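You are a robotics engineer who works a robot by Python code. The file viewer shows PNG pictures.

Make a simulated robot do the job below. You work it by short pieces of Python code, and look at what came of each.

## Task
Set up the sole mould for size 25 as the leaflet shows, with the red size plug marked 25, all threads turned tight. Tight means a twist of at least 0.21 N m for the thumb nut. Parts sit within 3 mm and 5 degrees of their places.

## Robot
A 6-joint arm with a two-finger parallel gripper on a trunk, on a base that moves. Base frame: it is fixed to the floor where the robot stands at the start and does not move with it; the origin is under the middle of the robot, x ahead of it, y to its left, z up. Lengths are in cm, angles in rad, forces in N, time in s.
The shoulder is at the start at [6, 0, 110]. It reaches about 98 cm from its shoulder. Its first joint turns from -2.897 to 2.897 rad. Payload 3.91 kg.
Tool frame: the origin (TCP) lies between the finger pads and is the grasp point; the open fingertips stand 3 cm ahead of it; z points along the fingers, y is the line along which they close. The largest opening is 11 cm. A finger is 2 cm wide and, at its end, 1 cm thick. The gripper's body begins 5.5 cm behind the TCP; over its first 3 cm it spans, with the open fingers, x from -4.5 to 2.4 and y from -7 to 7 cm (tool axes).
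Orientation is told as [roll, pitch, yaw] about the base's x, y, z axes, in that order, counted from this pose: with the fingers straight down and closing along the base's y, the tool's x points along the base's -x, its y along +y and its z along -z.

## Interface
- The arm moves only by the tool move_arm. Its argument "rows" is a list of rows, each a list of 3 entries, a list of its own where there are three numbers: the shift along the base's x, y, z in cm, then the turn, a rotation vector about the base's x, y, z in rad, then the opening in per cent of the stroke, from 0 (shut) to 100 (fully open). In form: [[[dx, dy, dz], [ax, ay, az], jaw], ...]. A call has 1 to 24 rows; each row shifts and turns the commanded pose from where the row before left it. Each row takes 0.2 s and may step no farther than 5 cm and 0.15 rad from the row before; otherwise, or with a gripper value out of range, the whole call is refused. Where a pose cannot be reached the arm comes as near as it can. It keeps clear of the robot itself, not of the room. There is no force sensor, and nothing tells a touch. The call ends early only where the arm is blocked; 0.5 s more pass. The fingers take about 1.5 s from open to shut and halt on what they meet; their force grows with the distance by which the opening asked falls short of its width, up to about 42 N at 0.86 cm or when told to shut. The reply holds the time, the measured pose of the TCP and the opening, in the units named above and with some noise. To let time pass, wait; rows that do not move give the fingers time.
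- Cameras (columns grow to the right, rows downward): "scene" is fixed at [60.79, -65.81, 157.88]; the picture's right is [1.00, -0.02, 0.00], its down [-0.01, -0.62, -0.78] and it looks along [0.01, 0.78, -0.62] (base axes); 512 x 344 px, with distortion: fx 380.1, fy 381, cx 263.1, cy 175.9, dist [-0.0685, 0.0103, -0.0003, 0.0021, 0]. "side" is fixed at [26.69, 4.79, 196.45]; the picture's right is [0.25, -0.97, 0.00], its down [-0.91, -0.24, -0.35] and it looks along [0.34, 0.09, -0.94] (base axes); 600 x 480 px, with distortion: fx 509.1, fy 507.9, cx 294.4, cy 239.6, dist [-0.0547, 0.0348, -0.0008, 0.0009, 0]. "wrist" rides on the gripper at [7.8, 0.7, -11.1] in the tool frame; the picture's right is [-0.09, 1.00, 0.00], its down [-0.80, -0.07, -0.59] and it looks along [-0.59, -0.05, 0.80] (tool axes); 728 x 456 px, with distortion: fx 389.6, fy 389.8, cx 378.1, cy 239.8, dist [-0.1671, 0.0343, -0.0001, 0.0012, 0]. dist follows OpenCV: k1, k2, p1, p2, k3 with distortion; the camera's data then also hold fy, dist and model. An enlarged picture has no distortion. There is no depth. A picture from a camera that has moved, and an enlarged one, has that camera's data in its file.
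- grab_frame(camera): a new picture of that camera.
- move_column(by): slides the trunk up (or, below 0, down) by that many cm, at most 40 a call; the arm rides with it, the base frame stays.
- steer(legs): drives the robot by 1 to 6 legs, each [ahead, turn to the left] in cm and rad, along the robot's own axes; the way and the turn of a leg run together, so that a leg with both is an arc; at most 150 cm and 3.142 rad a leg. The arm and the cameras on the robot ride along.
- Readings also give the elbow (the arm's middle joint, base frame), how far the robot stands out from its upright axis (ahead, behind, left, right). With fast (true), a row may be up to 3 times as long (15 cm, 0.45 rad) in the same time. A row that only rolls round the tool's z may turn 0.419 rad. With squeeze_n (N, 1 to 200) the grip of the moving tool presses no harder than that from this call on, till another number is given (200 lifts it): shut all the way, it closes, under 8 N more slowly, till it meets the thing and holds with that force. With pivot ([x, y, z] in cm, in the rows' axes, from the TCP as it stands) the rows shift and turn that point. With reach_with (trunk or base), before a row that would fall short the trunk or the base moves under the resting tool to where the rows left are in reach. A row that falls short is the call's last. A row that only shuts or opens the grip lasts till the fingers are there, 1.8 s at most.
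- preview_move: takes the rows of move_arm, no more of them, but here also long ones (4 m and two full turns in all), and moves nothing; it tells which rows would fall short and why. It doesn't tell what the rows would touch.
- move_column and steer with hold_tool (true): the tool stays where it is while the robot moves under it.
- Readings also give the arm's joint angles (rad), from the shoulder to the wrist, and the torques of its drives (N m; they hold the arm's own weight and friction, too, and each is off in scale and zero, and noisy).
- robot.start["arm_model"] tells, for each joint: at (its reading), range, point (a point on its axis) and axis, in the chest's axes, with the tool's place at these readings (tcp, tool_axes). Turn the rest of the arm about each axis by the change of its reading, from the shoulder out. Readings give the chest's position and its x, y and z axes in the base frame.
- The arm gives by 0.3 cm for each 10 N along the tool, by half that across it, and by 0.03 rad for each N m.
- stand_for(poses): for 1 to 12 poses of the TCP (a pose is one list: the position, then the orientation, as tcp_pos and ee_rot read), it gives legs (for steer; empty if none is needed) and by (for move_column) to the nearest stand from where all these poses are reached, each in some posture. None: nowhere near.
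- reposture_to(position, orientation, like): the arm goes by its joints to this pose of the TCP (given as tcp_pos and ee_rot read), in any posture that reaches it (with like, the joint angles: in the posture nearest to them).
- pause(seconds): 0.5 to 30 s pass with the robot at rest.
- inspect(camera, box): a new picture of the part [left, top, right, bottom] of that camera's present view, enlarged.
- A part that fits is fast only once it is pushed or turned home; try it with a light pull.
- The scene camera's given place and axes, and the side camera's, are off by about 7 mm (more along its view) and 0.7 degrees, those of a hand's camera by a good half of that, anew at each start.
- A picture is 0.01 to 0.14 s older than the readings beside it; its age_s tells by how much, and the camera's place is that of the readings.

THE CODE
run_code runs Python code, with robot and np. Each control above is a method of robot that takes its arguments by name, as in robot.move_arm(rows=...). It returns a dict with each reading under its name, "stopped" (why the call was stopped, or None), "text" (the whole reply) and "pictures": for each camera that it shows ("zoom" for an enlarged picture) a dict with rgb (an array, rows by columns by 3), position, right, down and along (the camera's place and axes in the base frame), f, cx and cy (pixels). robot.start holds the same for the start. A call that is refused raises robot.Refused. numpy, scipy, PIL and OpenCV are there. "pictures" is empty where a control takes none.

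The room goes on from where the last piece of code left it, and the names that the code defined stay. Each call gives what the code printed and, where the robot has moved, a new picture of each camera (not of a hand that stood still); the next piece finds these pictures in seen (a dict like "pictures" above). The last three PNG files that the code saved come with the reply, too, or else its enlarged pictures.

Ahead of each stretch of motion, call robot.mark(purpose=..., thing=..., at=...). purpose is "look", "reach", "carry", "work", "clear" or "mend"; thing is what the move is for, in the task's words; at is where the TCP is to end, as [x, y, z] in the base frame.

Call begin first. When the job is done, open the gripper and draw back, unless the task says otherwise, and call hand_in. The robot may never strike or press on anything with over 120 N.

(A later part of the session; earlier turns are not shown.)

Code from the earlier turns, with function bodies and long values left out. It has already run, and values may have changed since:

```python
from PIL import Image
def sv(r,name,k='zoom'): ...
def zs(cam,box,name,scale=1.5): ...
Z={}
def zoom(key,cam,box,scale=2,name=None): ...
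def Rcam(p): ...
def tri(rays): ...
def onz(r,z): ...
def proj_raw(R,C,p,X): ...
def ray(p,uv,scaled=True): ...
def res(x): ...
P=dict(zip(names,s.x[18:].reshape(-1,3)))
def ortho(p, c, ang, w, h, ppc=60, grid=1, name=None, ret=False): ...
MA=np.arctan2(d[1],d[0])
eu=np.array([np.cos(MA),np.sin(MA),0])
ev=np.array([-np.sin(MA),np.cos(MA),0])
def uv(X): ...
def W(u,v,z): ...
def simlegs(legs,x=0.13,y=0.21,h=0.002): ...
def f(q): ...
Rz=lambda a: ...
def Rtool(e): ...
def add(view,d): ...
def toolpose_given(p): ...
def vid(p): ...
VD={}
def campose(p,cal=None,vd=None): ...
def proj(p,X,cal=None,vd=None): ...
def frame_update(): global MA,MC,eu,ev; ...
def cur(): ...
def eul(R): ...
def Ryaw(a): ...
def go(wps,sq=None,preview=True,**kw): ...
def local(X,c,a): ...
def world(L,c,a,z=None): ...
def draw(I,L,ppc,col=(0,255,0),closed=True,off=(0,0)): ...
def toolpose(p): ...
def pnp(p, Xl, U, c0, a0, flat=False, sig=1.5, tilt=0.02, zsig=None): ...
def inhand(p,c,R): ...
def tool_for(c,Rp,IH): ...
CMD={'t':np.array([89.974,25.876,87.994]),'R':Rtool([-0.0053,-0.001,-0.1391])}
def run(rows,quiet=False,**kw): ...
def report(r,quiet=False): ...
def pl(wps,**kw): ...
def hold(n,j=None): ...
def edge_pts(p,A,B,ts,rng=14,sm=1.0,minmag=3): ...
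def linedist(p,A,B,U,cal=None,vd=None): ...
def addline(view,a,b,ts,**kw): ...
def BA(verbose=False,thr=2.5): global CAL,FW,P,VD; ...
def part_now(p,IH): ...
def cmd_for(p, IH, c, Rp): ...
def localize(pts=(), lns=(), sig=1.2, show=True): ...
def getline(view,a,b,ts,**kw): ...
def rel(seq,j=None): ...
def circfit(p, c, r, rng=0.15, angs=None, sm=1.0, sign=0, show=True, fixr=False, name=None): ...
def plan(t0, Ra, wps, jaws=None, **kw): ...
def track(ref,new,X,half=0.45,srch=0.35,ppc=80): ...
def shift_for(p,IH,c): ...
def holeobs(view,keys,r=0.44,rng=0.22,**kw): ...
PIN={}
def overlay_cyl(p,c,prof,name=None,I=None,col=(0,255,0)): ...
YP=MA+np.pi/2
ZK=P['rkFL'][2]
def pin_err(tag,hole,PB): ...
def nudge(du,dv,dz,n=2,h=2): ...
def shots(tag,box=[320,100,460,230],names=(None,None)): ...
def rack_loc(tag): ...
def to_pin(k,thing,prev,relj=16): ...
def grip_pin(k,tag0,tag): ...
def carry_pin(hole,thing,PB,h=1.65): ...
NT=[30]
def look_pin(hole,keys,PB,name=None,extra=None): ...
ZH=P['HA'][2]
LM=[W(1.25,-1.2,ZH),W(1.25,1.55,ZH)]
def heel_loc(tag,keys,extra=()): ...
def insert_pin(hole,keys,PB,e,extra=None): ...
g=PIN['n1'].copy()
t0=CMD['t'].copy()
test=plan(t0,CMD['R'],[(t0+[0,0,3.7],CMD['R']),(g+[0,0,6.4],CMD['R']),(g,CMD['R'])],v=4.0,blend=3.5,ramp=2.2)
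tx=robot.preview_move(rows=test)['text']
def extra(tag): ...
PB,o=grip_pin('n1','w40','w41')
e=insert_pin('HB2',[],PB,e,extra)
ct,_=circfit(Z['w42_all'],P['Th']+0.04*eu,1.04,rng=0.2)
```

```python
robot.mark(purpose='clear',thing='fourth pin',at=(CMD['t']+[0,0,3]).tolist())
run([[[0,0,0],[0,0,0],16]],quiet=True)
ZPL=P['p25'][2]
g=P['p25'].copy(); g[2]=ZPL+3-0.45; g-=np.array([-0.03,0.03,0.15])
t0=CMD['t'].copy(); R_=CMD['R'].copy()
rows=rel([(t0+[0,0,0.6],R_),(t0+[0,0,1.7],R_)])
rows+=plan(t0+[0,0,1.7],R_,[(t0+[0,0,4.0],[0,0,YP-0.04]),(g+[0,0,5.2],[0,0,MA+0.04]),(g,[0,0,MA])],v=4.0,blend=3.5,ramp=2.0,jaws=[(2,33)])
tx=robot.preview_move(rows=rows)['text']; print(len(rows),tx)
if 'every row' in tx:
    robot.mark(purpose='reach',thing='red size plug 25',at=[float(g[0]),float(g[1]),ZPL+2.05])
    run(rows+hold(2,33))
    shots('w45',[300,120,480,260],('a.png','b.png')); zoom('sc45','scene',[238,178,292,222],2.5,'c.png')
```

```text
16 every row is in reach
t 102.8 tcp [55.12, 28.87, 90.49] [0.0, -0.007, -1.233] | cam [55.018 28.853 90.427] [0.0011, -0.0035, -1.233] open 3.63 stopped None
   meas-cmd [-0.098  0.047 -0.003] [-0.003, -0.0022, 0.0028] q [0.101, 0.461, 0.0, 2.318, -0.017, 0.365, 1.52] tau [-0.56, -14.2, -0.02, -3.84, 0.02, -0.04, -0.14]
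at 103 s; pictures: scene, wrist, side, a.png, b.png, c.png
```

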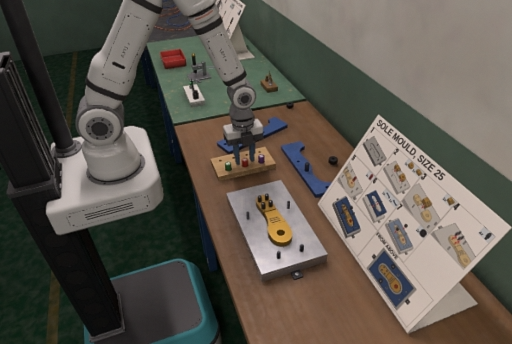

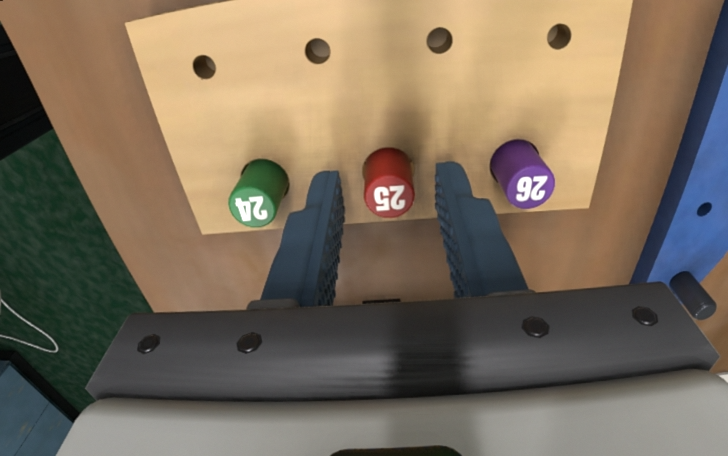

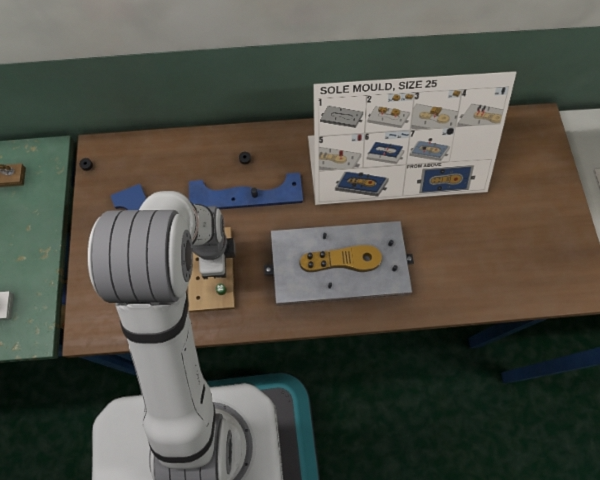

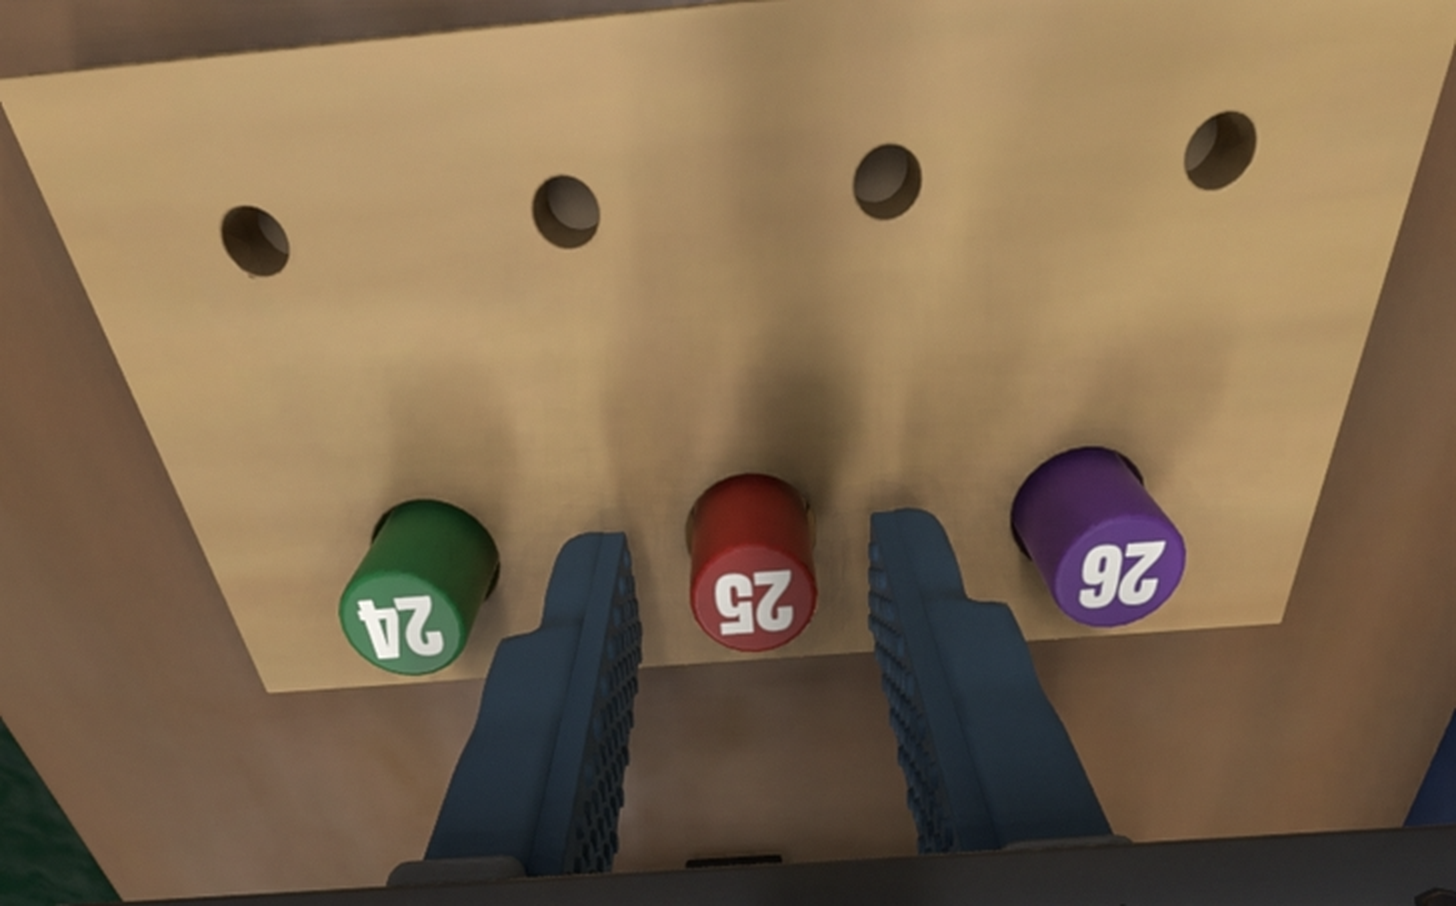

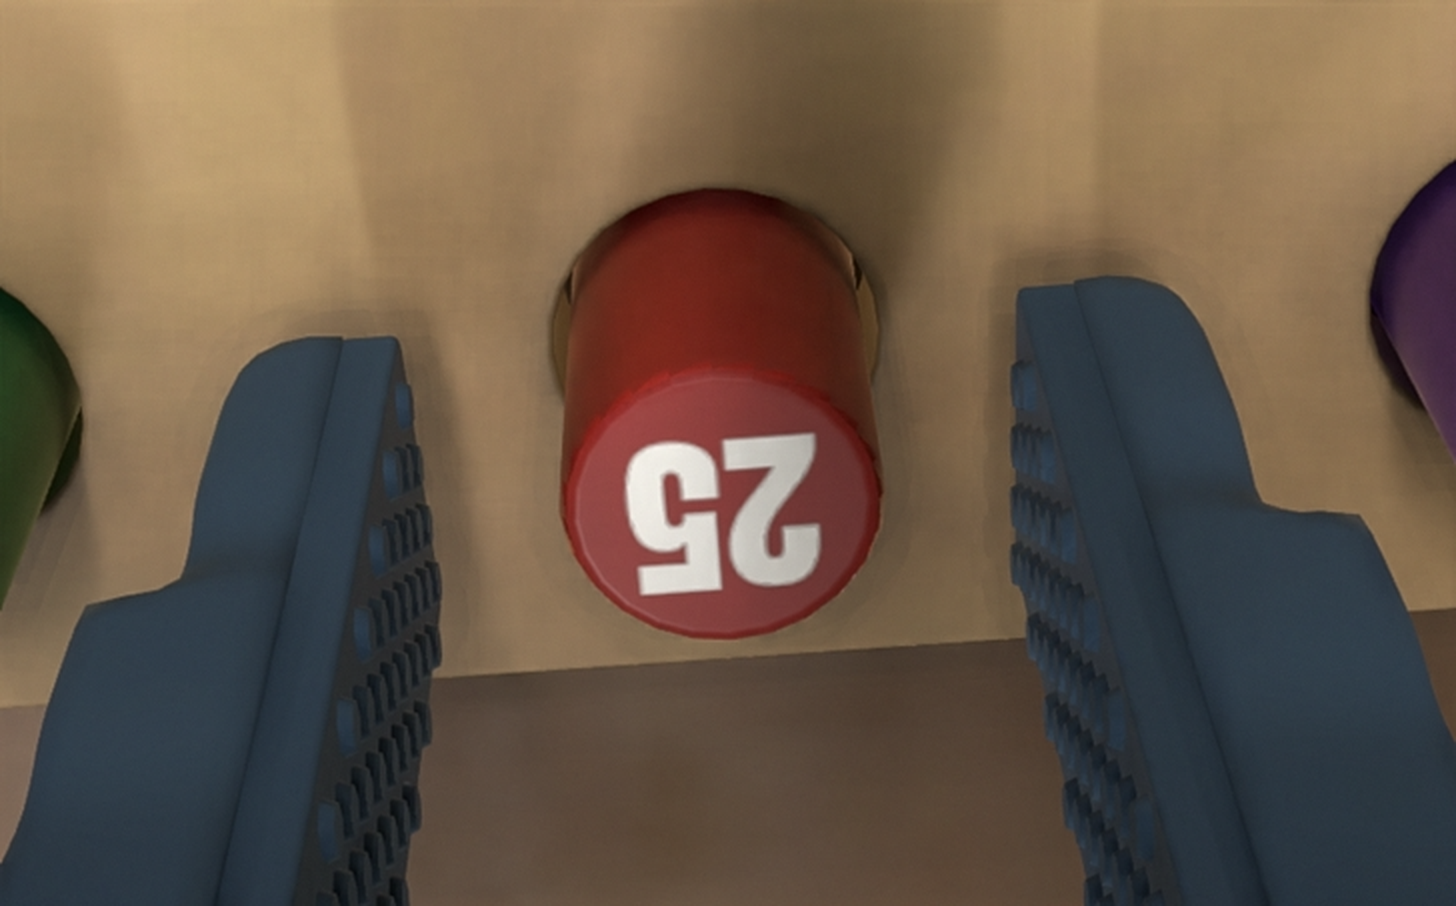

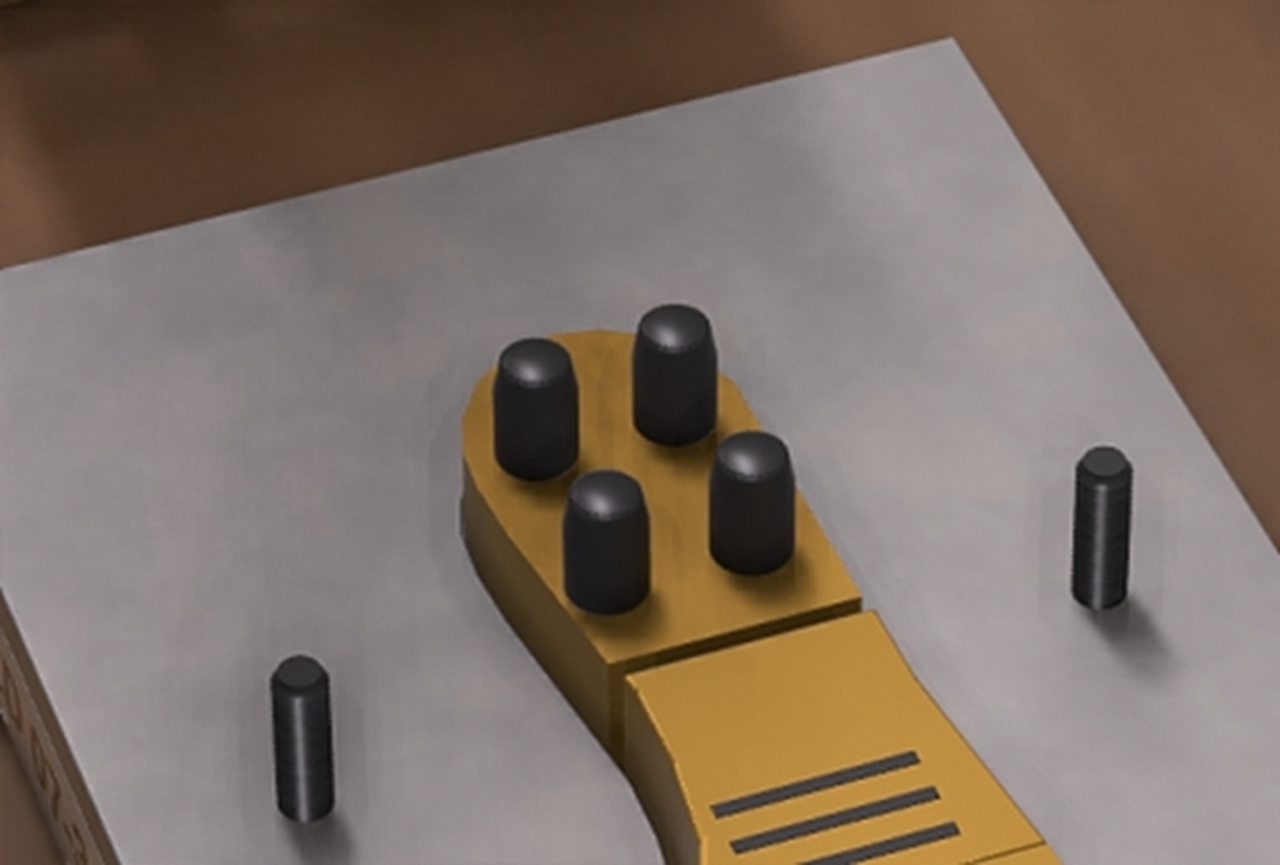

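```python
def rack_loc2(tag):
    VD.pop(vid(Z[tag+'_all']),None)
    pts=[track('w35_all' if k=='p24' else 'w17_all',tag+'_all',k,half=0.7) for k in('p24','p26')]
    L=getline(tag+'_all','rkNL','rkNR',np.linspace(0.1,0.95,20))+getline(tag+'_all','rkFL','rkFR',np.linspace(0.25,0.95,20))+getline(tag+'_all','rkFR','rkNR',np.r_[np.linspace(0.02,0.1,6),np.linspace(0.9,0.98,6)])
    localize(pts,L)
rack_loc2('w45'); p=Z['w45_p']
cp,rp=circfit(p,np.r_[P['p25'][:2],ZPL-0.06],1.0,rng=0.12,angs=MA+np.linspace(-1.7,1.7,40))
t,R=toolpose(p); print(R.T@(cp-t),t-CMD['t'])
d=np.r_[cp[:2],ZPL+3-1.0]-t
r=run(rel([(CMD['t']+d*[0.8,0.8,0.5],CMD['R']),(CMD['t']+d,CMD['R'])])+hold(1)+[[[0,0,0],[0,0,0],0]])
shots('w46',[300,120,480,260]); rack_loc2('w46'); p=Z['w46_p']
cp,rp=circfit(p,np.r_[cp[:2],ZPL-0.06],rp,rng=0.12,angs=MA+np.linspace(-1.1,1.1,40),fixr=True)
t,R=toolpose(p); PT=R.T@(np.r_[cp[:2],ZPL]-t); print('plug top in tool',PT)
overlay_cyl(p,cp,[(rp,ZPL-0.06),(rp,ZK)],'a.png');
```

```text
track 0.99 0.046 -0.093 [400.7 625.1]
track 0.99 -0.041 -0.044 [1119.9  570.9]
w45_all rkNL rkNR 20 / 20 [ 5.5  3.4  1.1 -0.1]
w45_all rkFL rkFR 19 / 19 [5.6 3.9 2.4 1.1]
w45_all rkFR rkNR 12 / 12 [ 3.4  2.8 -1.1 -1.4]
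view delta [0.057 0.014 0.002] [-0.0001, -0.0009, -0.0036] res [ 2.6 -2.2 -0.1  0.4  0.8 -0.2 -1.4 -1.9  1.   0.2 -0.6 -1.2  1.1  0.7 -0.3 -0.4]
circle [55.096 28.78  87.97 ] uv [-26.854   0.993] r 0.971 inl 39 / 40
[-0.077  0.006  2.461] [-0.058  0.053  0.001]
t 104.5 tcp [55.06, 28.76, 90.09] [0.0, -0.002, -1.232] | cam [55.175 28.803 90.14 ] [0.0002, -0.0013, -1.2325] open 1.85 stopped None
   meas-cmd [0.02  0.076 0.111] [-0.0012, -0.0007, 0.0034] q [0.105, 0.469, 0.0, 2.318, -0.007, 0.354, 1.503] tau [-0.49, -13.86, 0.16, -3.52, -0.13, -0.04, -0.05]
track 0.99 0.054 0.032 [393.8 630. ]
track 0.99 -0.03 0.116 [1129.2  575.7]
w46_all rkNL rkNR 18 / 18 [-3.4 -4.  -4.9 -5.4]
w46_all rkFL rkFR 19 / 19 [-5.5 -6.1 -6.9 -7.1]
w46_all rkFR rkNR 12 / 12 [ 2.5  2.1 -1.9 -2. ]
view delta [-0.054 -0.038 -0.026] [0.0, -0.0, -0.0038] res [ 2.4 -2.1 -1.   0.5  0.1 -0.3 -1.  -1.3  0.9  0.3 -0.6 -0.8  1.   0.8 -0.5 -0.4]
circle [55.069 28.79  87.97 ] uv [-26.872   0.97 ] r 0.971 inl 38 / 40
plug top in tool [ 0.04  -0.012  2.084]
at 105 s; pictures: scene, wrist, side, a.png
```

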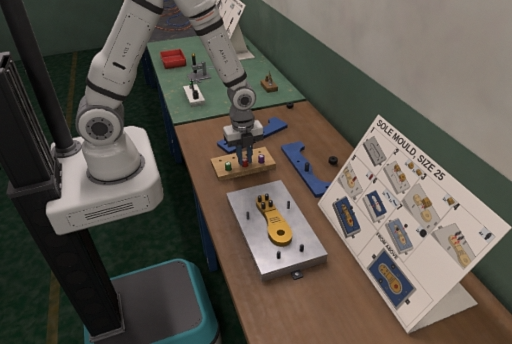

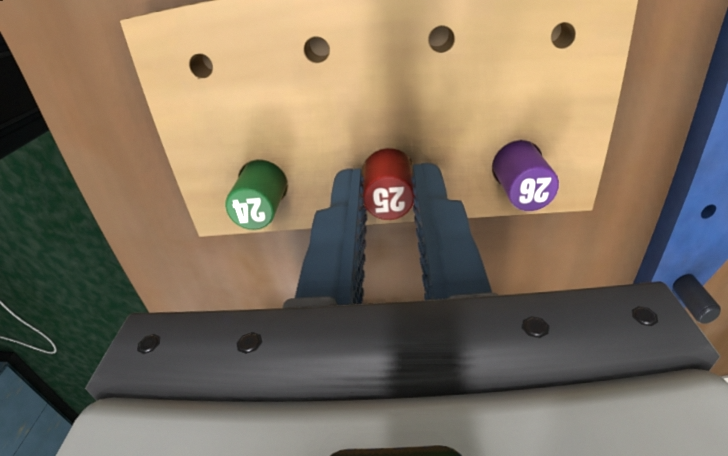

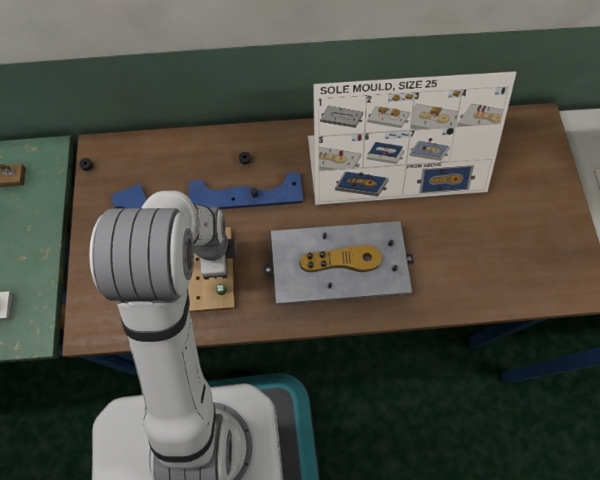

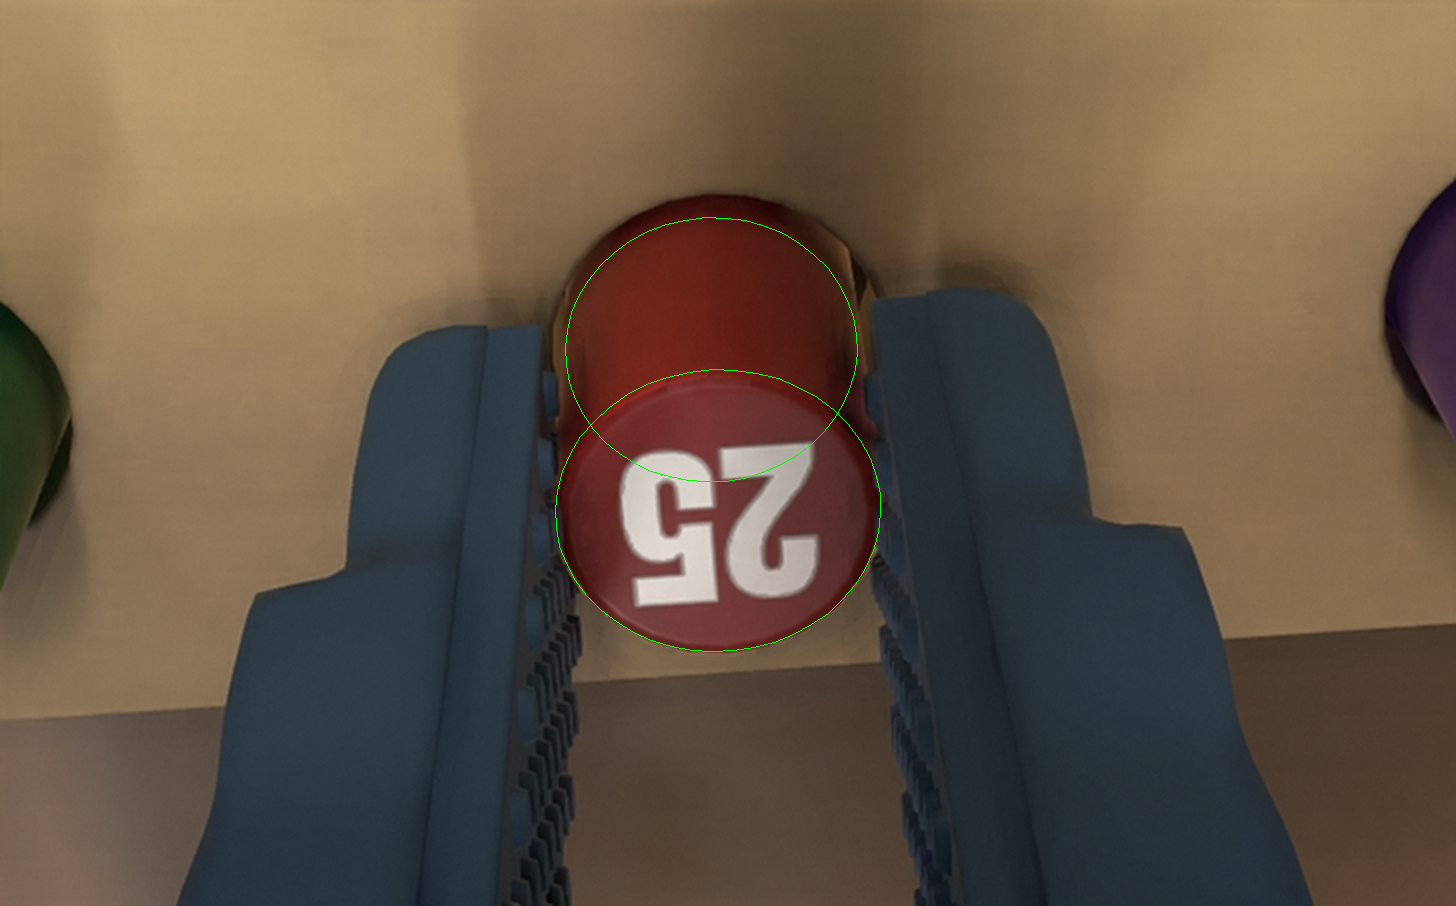

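```python
PL=3.57; PBp=PT+[0,0,PL]
tt=P['Th2']+[0,0,0.4]-Ryaw(YP)@PBp-np.array([-0.1,-0.05,0.08])
t0=CMD['t'].copy(); R_=CMD['R'].copy()
rows=rel([(t0+[0,0,0.5],R_),(t0+[0,0,1.7],R_)])
rows+=plan(t0+[0,0,1.7],R_,[(t0+[0,0,7.8],[0,0,MA+0.05]),(tt+[0,0,3.5],[0,0,YP-0.02]),(tt+[0,0,0.25],[0,0,YP])],v=3.8,blend=3.5,ramp=2.0)
rows+=[[[0,0,-0.17],[0,0,0],0],[[0,0,-0.08],[0,0,0],0]]
tx=robot.preview_move(rows=rows)['text']; print(len(rows),tx)
robot.mark(purpose='carry',thing='red size plug 25',at=(tt-[0,0,2.6]).tolist())
run(rows+hold(1))
shots('w47',[300,100,480,250],('a.png','b.png')); zoom('sc47','scene',[250,195,310,255],2.5,'c.png');
```

```text
19 every row is in reach
t 108.8 tcp [64.78, -2.49, 94.33] [-0.002, -0.003, 0.341] | cam [64.782 -2.471 94.446] [-0.0018, 0.0007, 0.3388] open 1.85 stopped None
   meas-cmd [-0.154 -0.086  0.02 ] [-0.002, 0.0001, 0.0037] q [0.801, 0.574, 0.0, 1.895, 0.0, 0.67, -0.77] tau [-0.66, -16.81, 0.41, -6.5, -0.08, -0.13, -0.08]
at 109 s; pictures: scene, wrist, side, a.png, b.png, c.png
```

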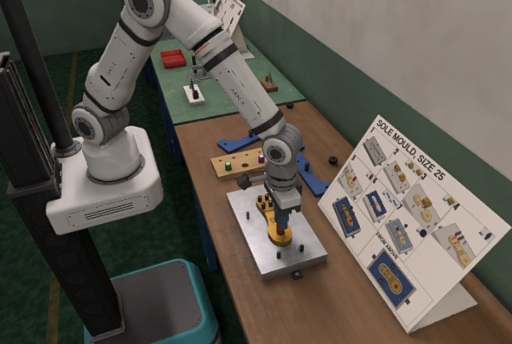

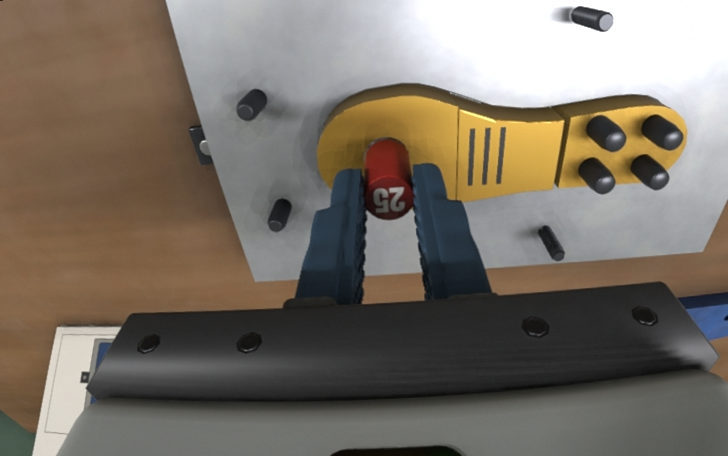

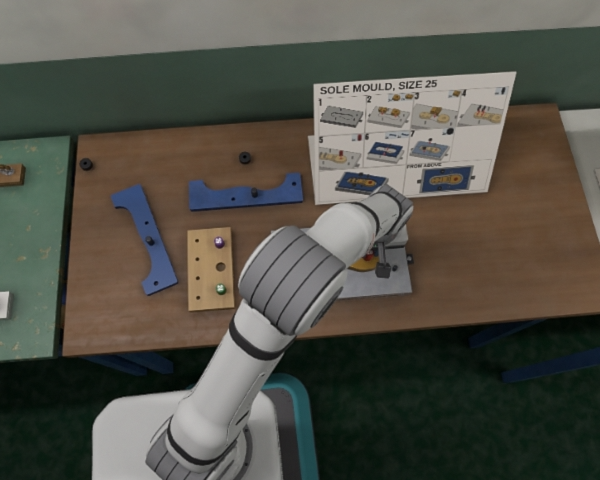

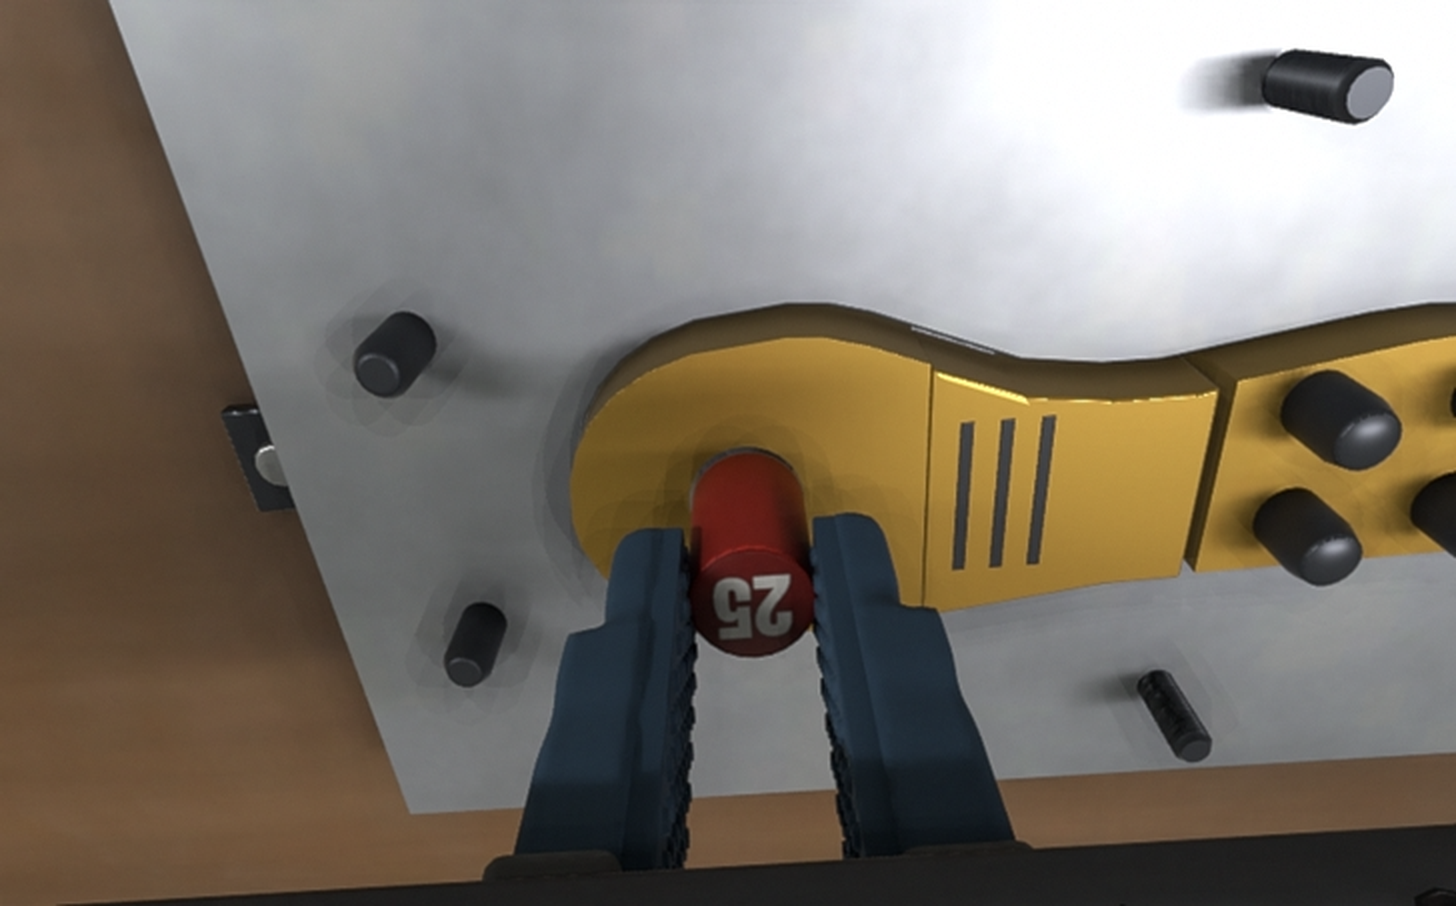

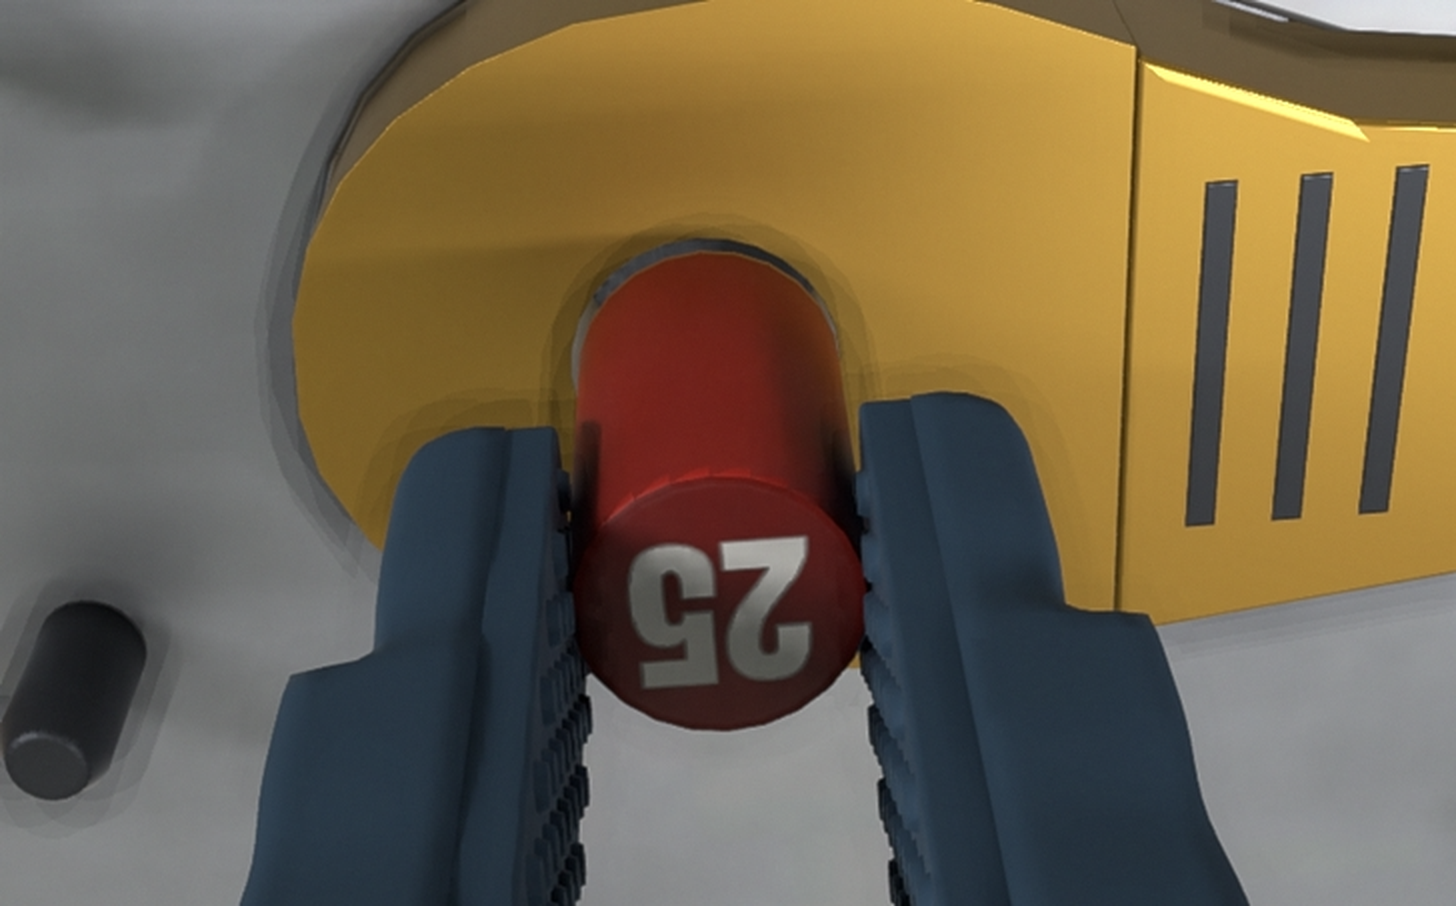

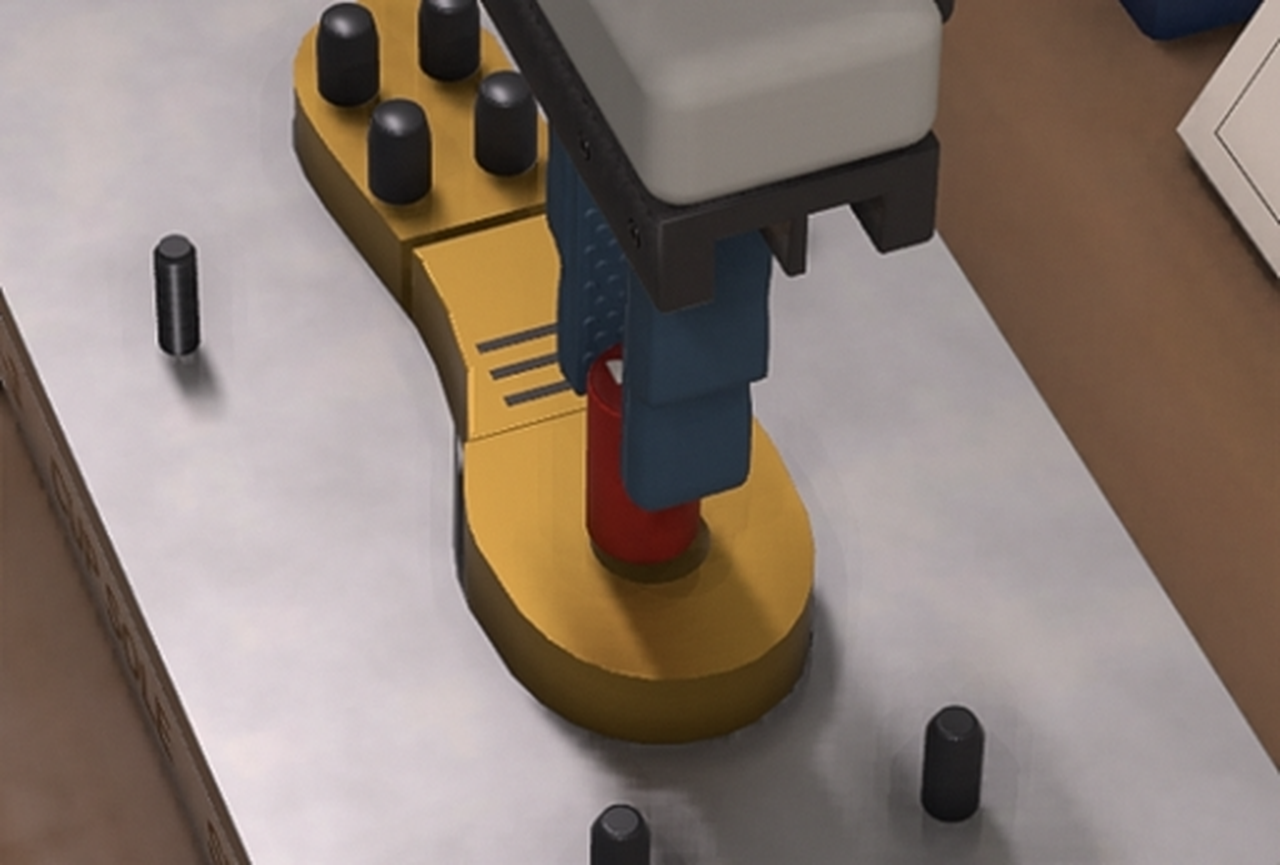

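```python
L=getline('w47_all','cFR','cNR',np.r_[np.linspace(0.03,0.35,8),np.linspace(0.65,0.85,6)])+getline('w47_all','cFL','cFR',np.linspace(0.25,0.5,12))
localize([('w47_all','dN',(378,377)),('w47_all','dF',(466,671)),('w47_all','sN',(1370,93)),('w47_all','sF',(1195,747)),('w47_all','cFR',(411,813))]+[track('w23_all','w47_all',X,half=0.9) for X in LM],L)
p=Z['w47_p']
ch,rh=circfit(p,P['Th2'],1.035,rng=0.06,angs=YP+np.pi+np.linspace(-1.2,1.2,40),fixr=True)
t,R=toolpose(p); pb=t+R@PBp; print('bottom',uv(pb),'hole',uv(P['Th2']),uv(ch))
I=overlay_cyl(p,pb,[(0.97,pb[2]+0.06),(0.97,pb[2]+PL-0.06)]); overlay_cyl(p,P['Th2'],[(1.035,ZH)],'a.png',I=I,col=(0,0,255))
I=overlay_cyl(Z['sc47'],pb,[(0.97,pb[2]+0.06),(0.97,pb[2]+PL-0.06)]); overlay_cyl(Z['sc47'],P['Th2'],[(1.035,ZH)],'b.png',I=I,col=(0,0,255));
```

```text
w47_all cFR cNR 14 / 14 [-0.5 -0.6 -1.4 -1.5]
w47_all cFL cFR 11 / 12 [ 0.1 -0.3 -0.2 -0.1]
track 0.93 0.032 0.035 [1007.3  423.7]
track 0.97 0.032 0.025 [994.3 563.7]
view delta [-0.035  0.016  0.009] [0.0003, -0.0006, -0.0007] res [ 0.8 -0.8 -0.7  1.9 -0.6  0.1 -0.3  3.1 -1.3  0.4  0.5 -1.5  0.5 -0.9 -0.2 -0.2 -0.5 -0.3 -0.3 -0.6 -0.5 -0.2]
circle [64.84  -2.489 88.451] uv [ 5.881 -0.085] r 1.035 inl 36 / 40
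bottom [ 5.846 -0.194 88.806] hole [ 5.841 -0.109 88.451] [ 5.881 -0.085 88.451]
at 109 s; pictures: a.png, b.png
```

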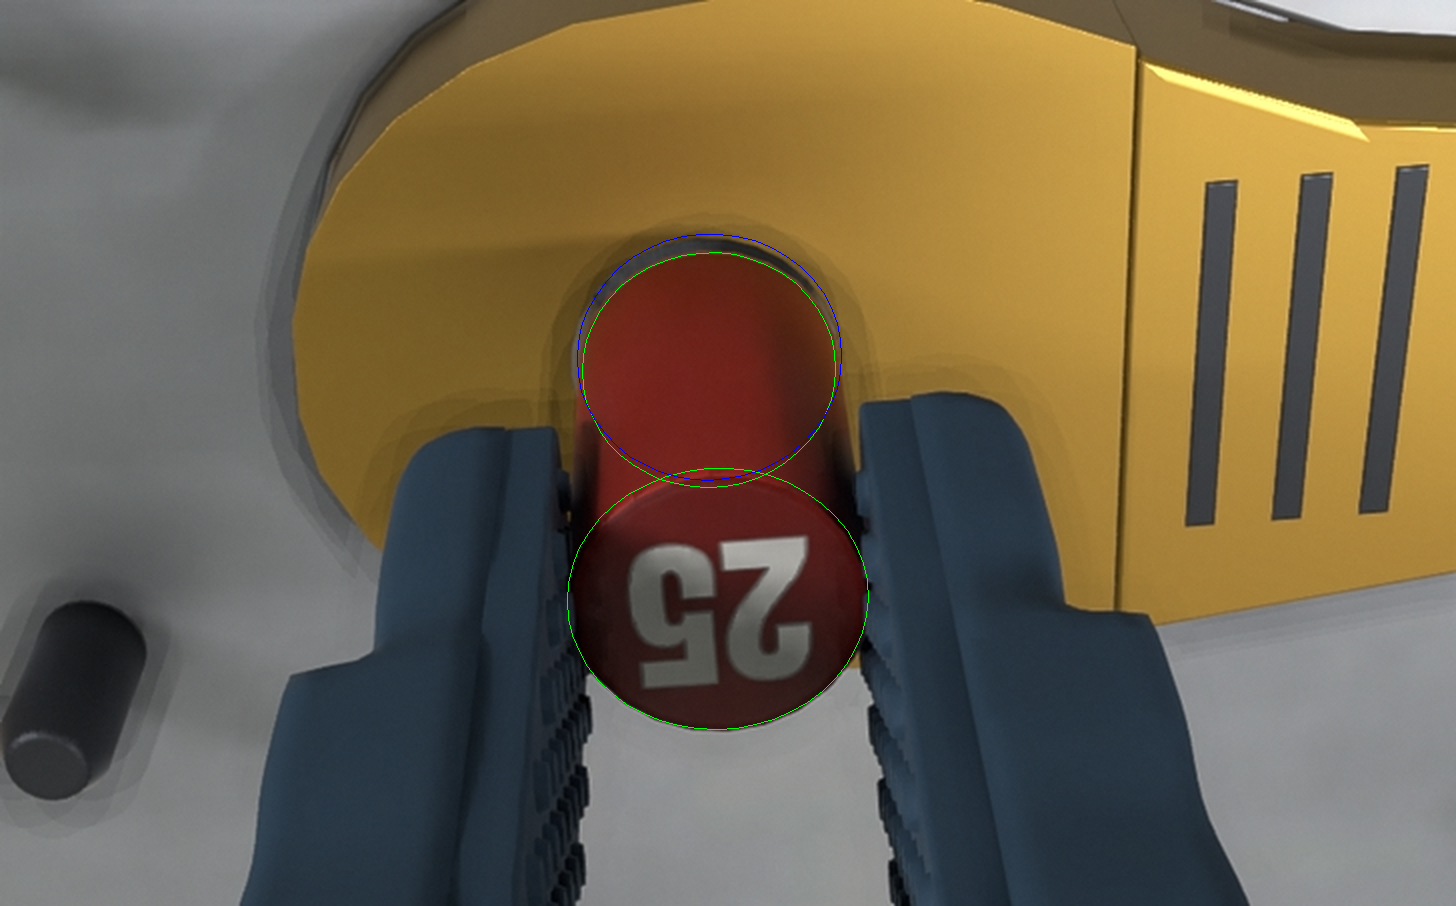

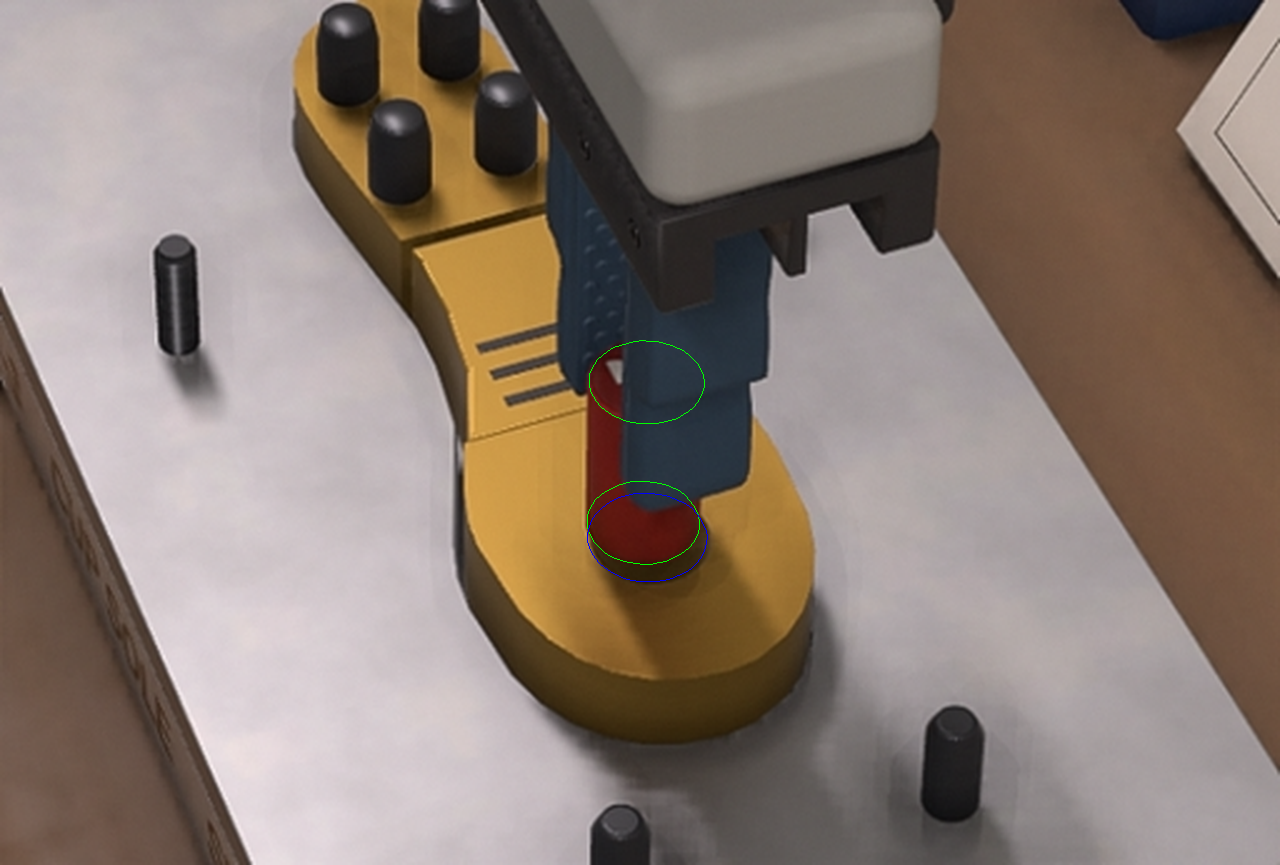

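```python
P['Th3']=ch.copy()
def look_plug(tag,name=None):
    shots(tag,[300,100,480,250],(name,None))
    L=getline(tag+'_all','cFR','cNR',np.r_[np.linspace(0.1,0.35,8),np.linspace(0.65,0.85,6)])
    localize([track('w47_all',tag+'_all',k,half=0.42) for k in('dN','dF')]+[track('w47_all',tag+'_all',X,half=0.9) for X in LM[:1]],L)
    t,R=toolpose(Z[tag+'_p']); e=uv(t+R@PBp)-uv(P['Th3']); print('bottom err',e,'off',t-CMD['t']); return e
e=uv(pb)-uv(ch); t=CMD['t'].copy();R=CMD['R'].copy(); d=-e[0]*eu-e[1]*ev; h0=e[2]
run(rel([(t+d+[0,0,0.2-h0],R),(t+d+[0,0,0.05-h0],R),(t+d+[0,0,-0.15-h0],R),(t+d+[0,0,-0.35-h0],R),(t+d+[0,0,-0.55-h0],R)])+hold(1))
e=look_plug('w48','a.png')
if e[2]<-0.3:
    nudge(-0.5*e[0],-0.5*e[1],-2.22-e[2]-0.12,n=4,h=1); e=look_plug('w49','b.png')
```

```text
t 110.1 tcp [65.01, -2.44, 93.5] [-0.002, 0.001, 0.338] | cam [64.938 -2.43  93.485] [-0.0007, 0.002, 0.3366] open 1.85 stopped None
   meas-cmd [-0.113 -0.049 -0.036] [-0.0013, 0.0017, 0.0016] q [0.801, 0.593, 0.0, 1.892, 0.0, 0.654, -0.768] tau [-0.23, -17.64, 0.31, -6.51, -0.03, -0.23, -0.16]
w48_all cFR cNR 14 / 14 [3.9 4.  5.4 6.1]
track 0.99 -0.095 -0.02 [364.9 384. ]
track 0.99 -0.091 -0.059 [457.8 692.1]
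track 0.99 -0.031 -0.014 [1025.9  431.7]
view delta [ 0.006 -0.047  0.07 ] [-0.0006, -0.0004, 0.0003] res [-0.5  0.2 -0.2  0.5  0.4 -0.3  0.  -0.2  0.   0.1]
bottom err [ 0.049  0.055 -0.548] off [-0.102 -0.1    0.036]
t 111.3 tcp [64.93, -2.38, 91.79] [0.002, -0.002, 0.338] | cam [64.888 -2.528 91.774] [0.0001, 0.0008, 0.3365] open 1.85 stopped None
   meas-cmd [-0.129 -0.161  0.045] [-0.0002, 0.0008, 0.0015] q [0.803, 0.627, 0.0, 1.894, 0.003, 0.621, -0.771] tau [0.23, -18.24, 0.52, -6.62, -0.21, -0.45, -0.13]
w49_all cFR cNR 14 / 14 [-0.  -0.   0.1  0.6]
track 0.99 -0.013 -0.074 [328.7 425.3]
track 0.98 -0.006 -0.091 [436.4 750. ]
track 0.99 0.026 -0.069 [1054.7  474.6]
view delta [0.045 0.022 0.032] [0.0004, -0.0003, 0.0005] res [-0.6  0.4 -0.2  0.3  0.2 -0.  -0.2 -0.3 -0.4  0. ]
bottom err [ 0.051  0.046 -2.297] off [-0.081 -0.131  0.08 ]
at 111 s; pictures: scene, wrist, side, a.png, b.png
```

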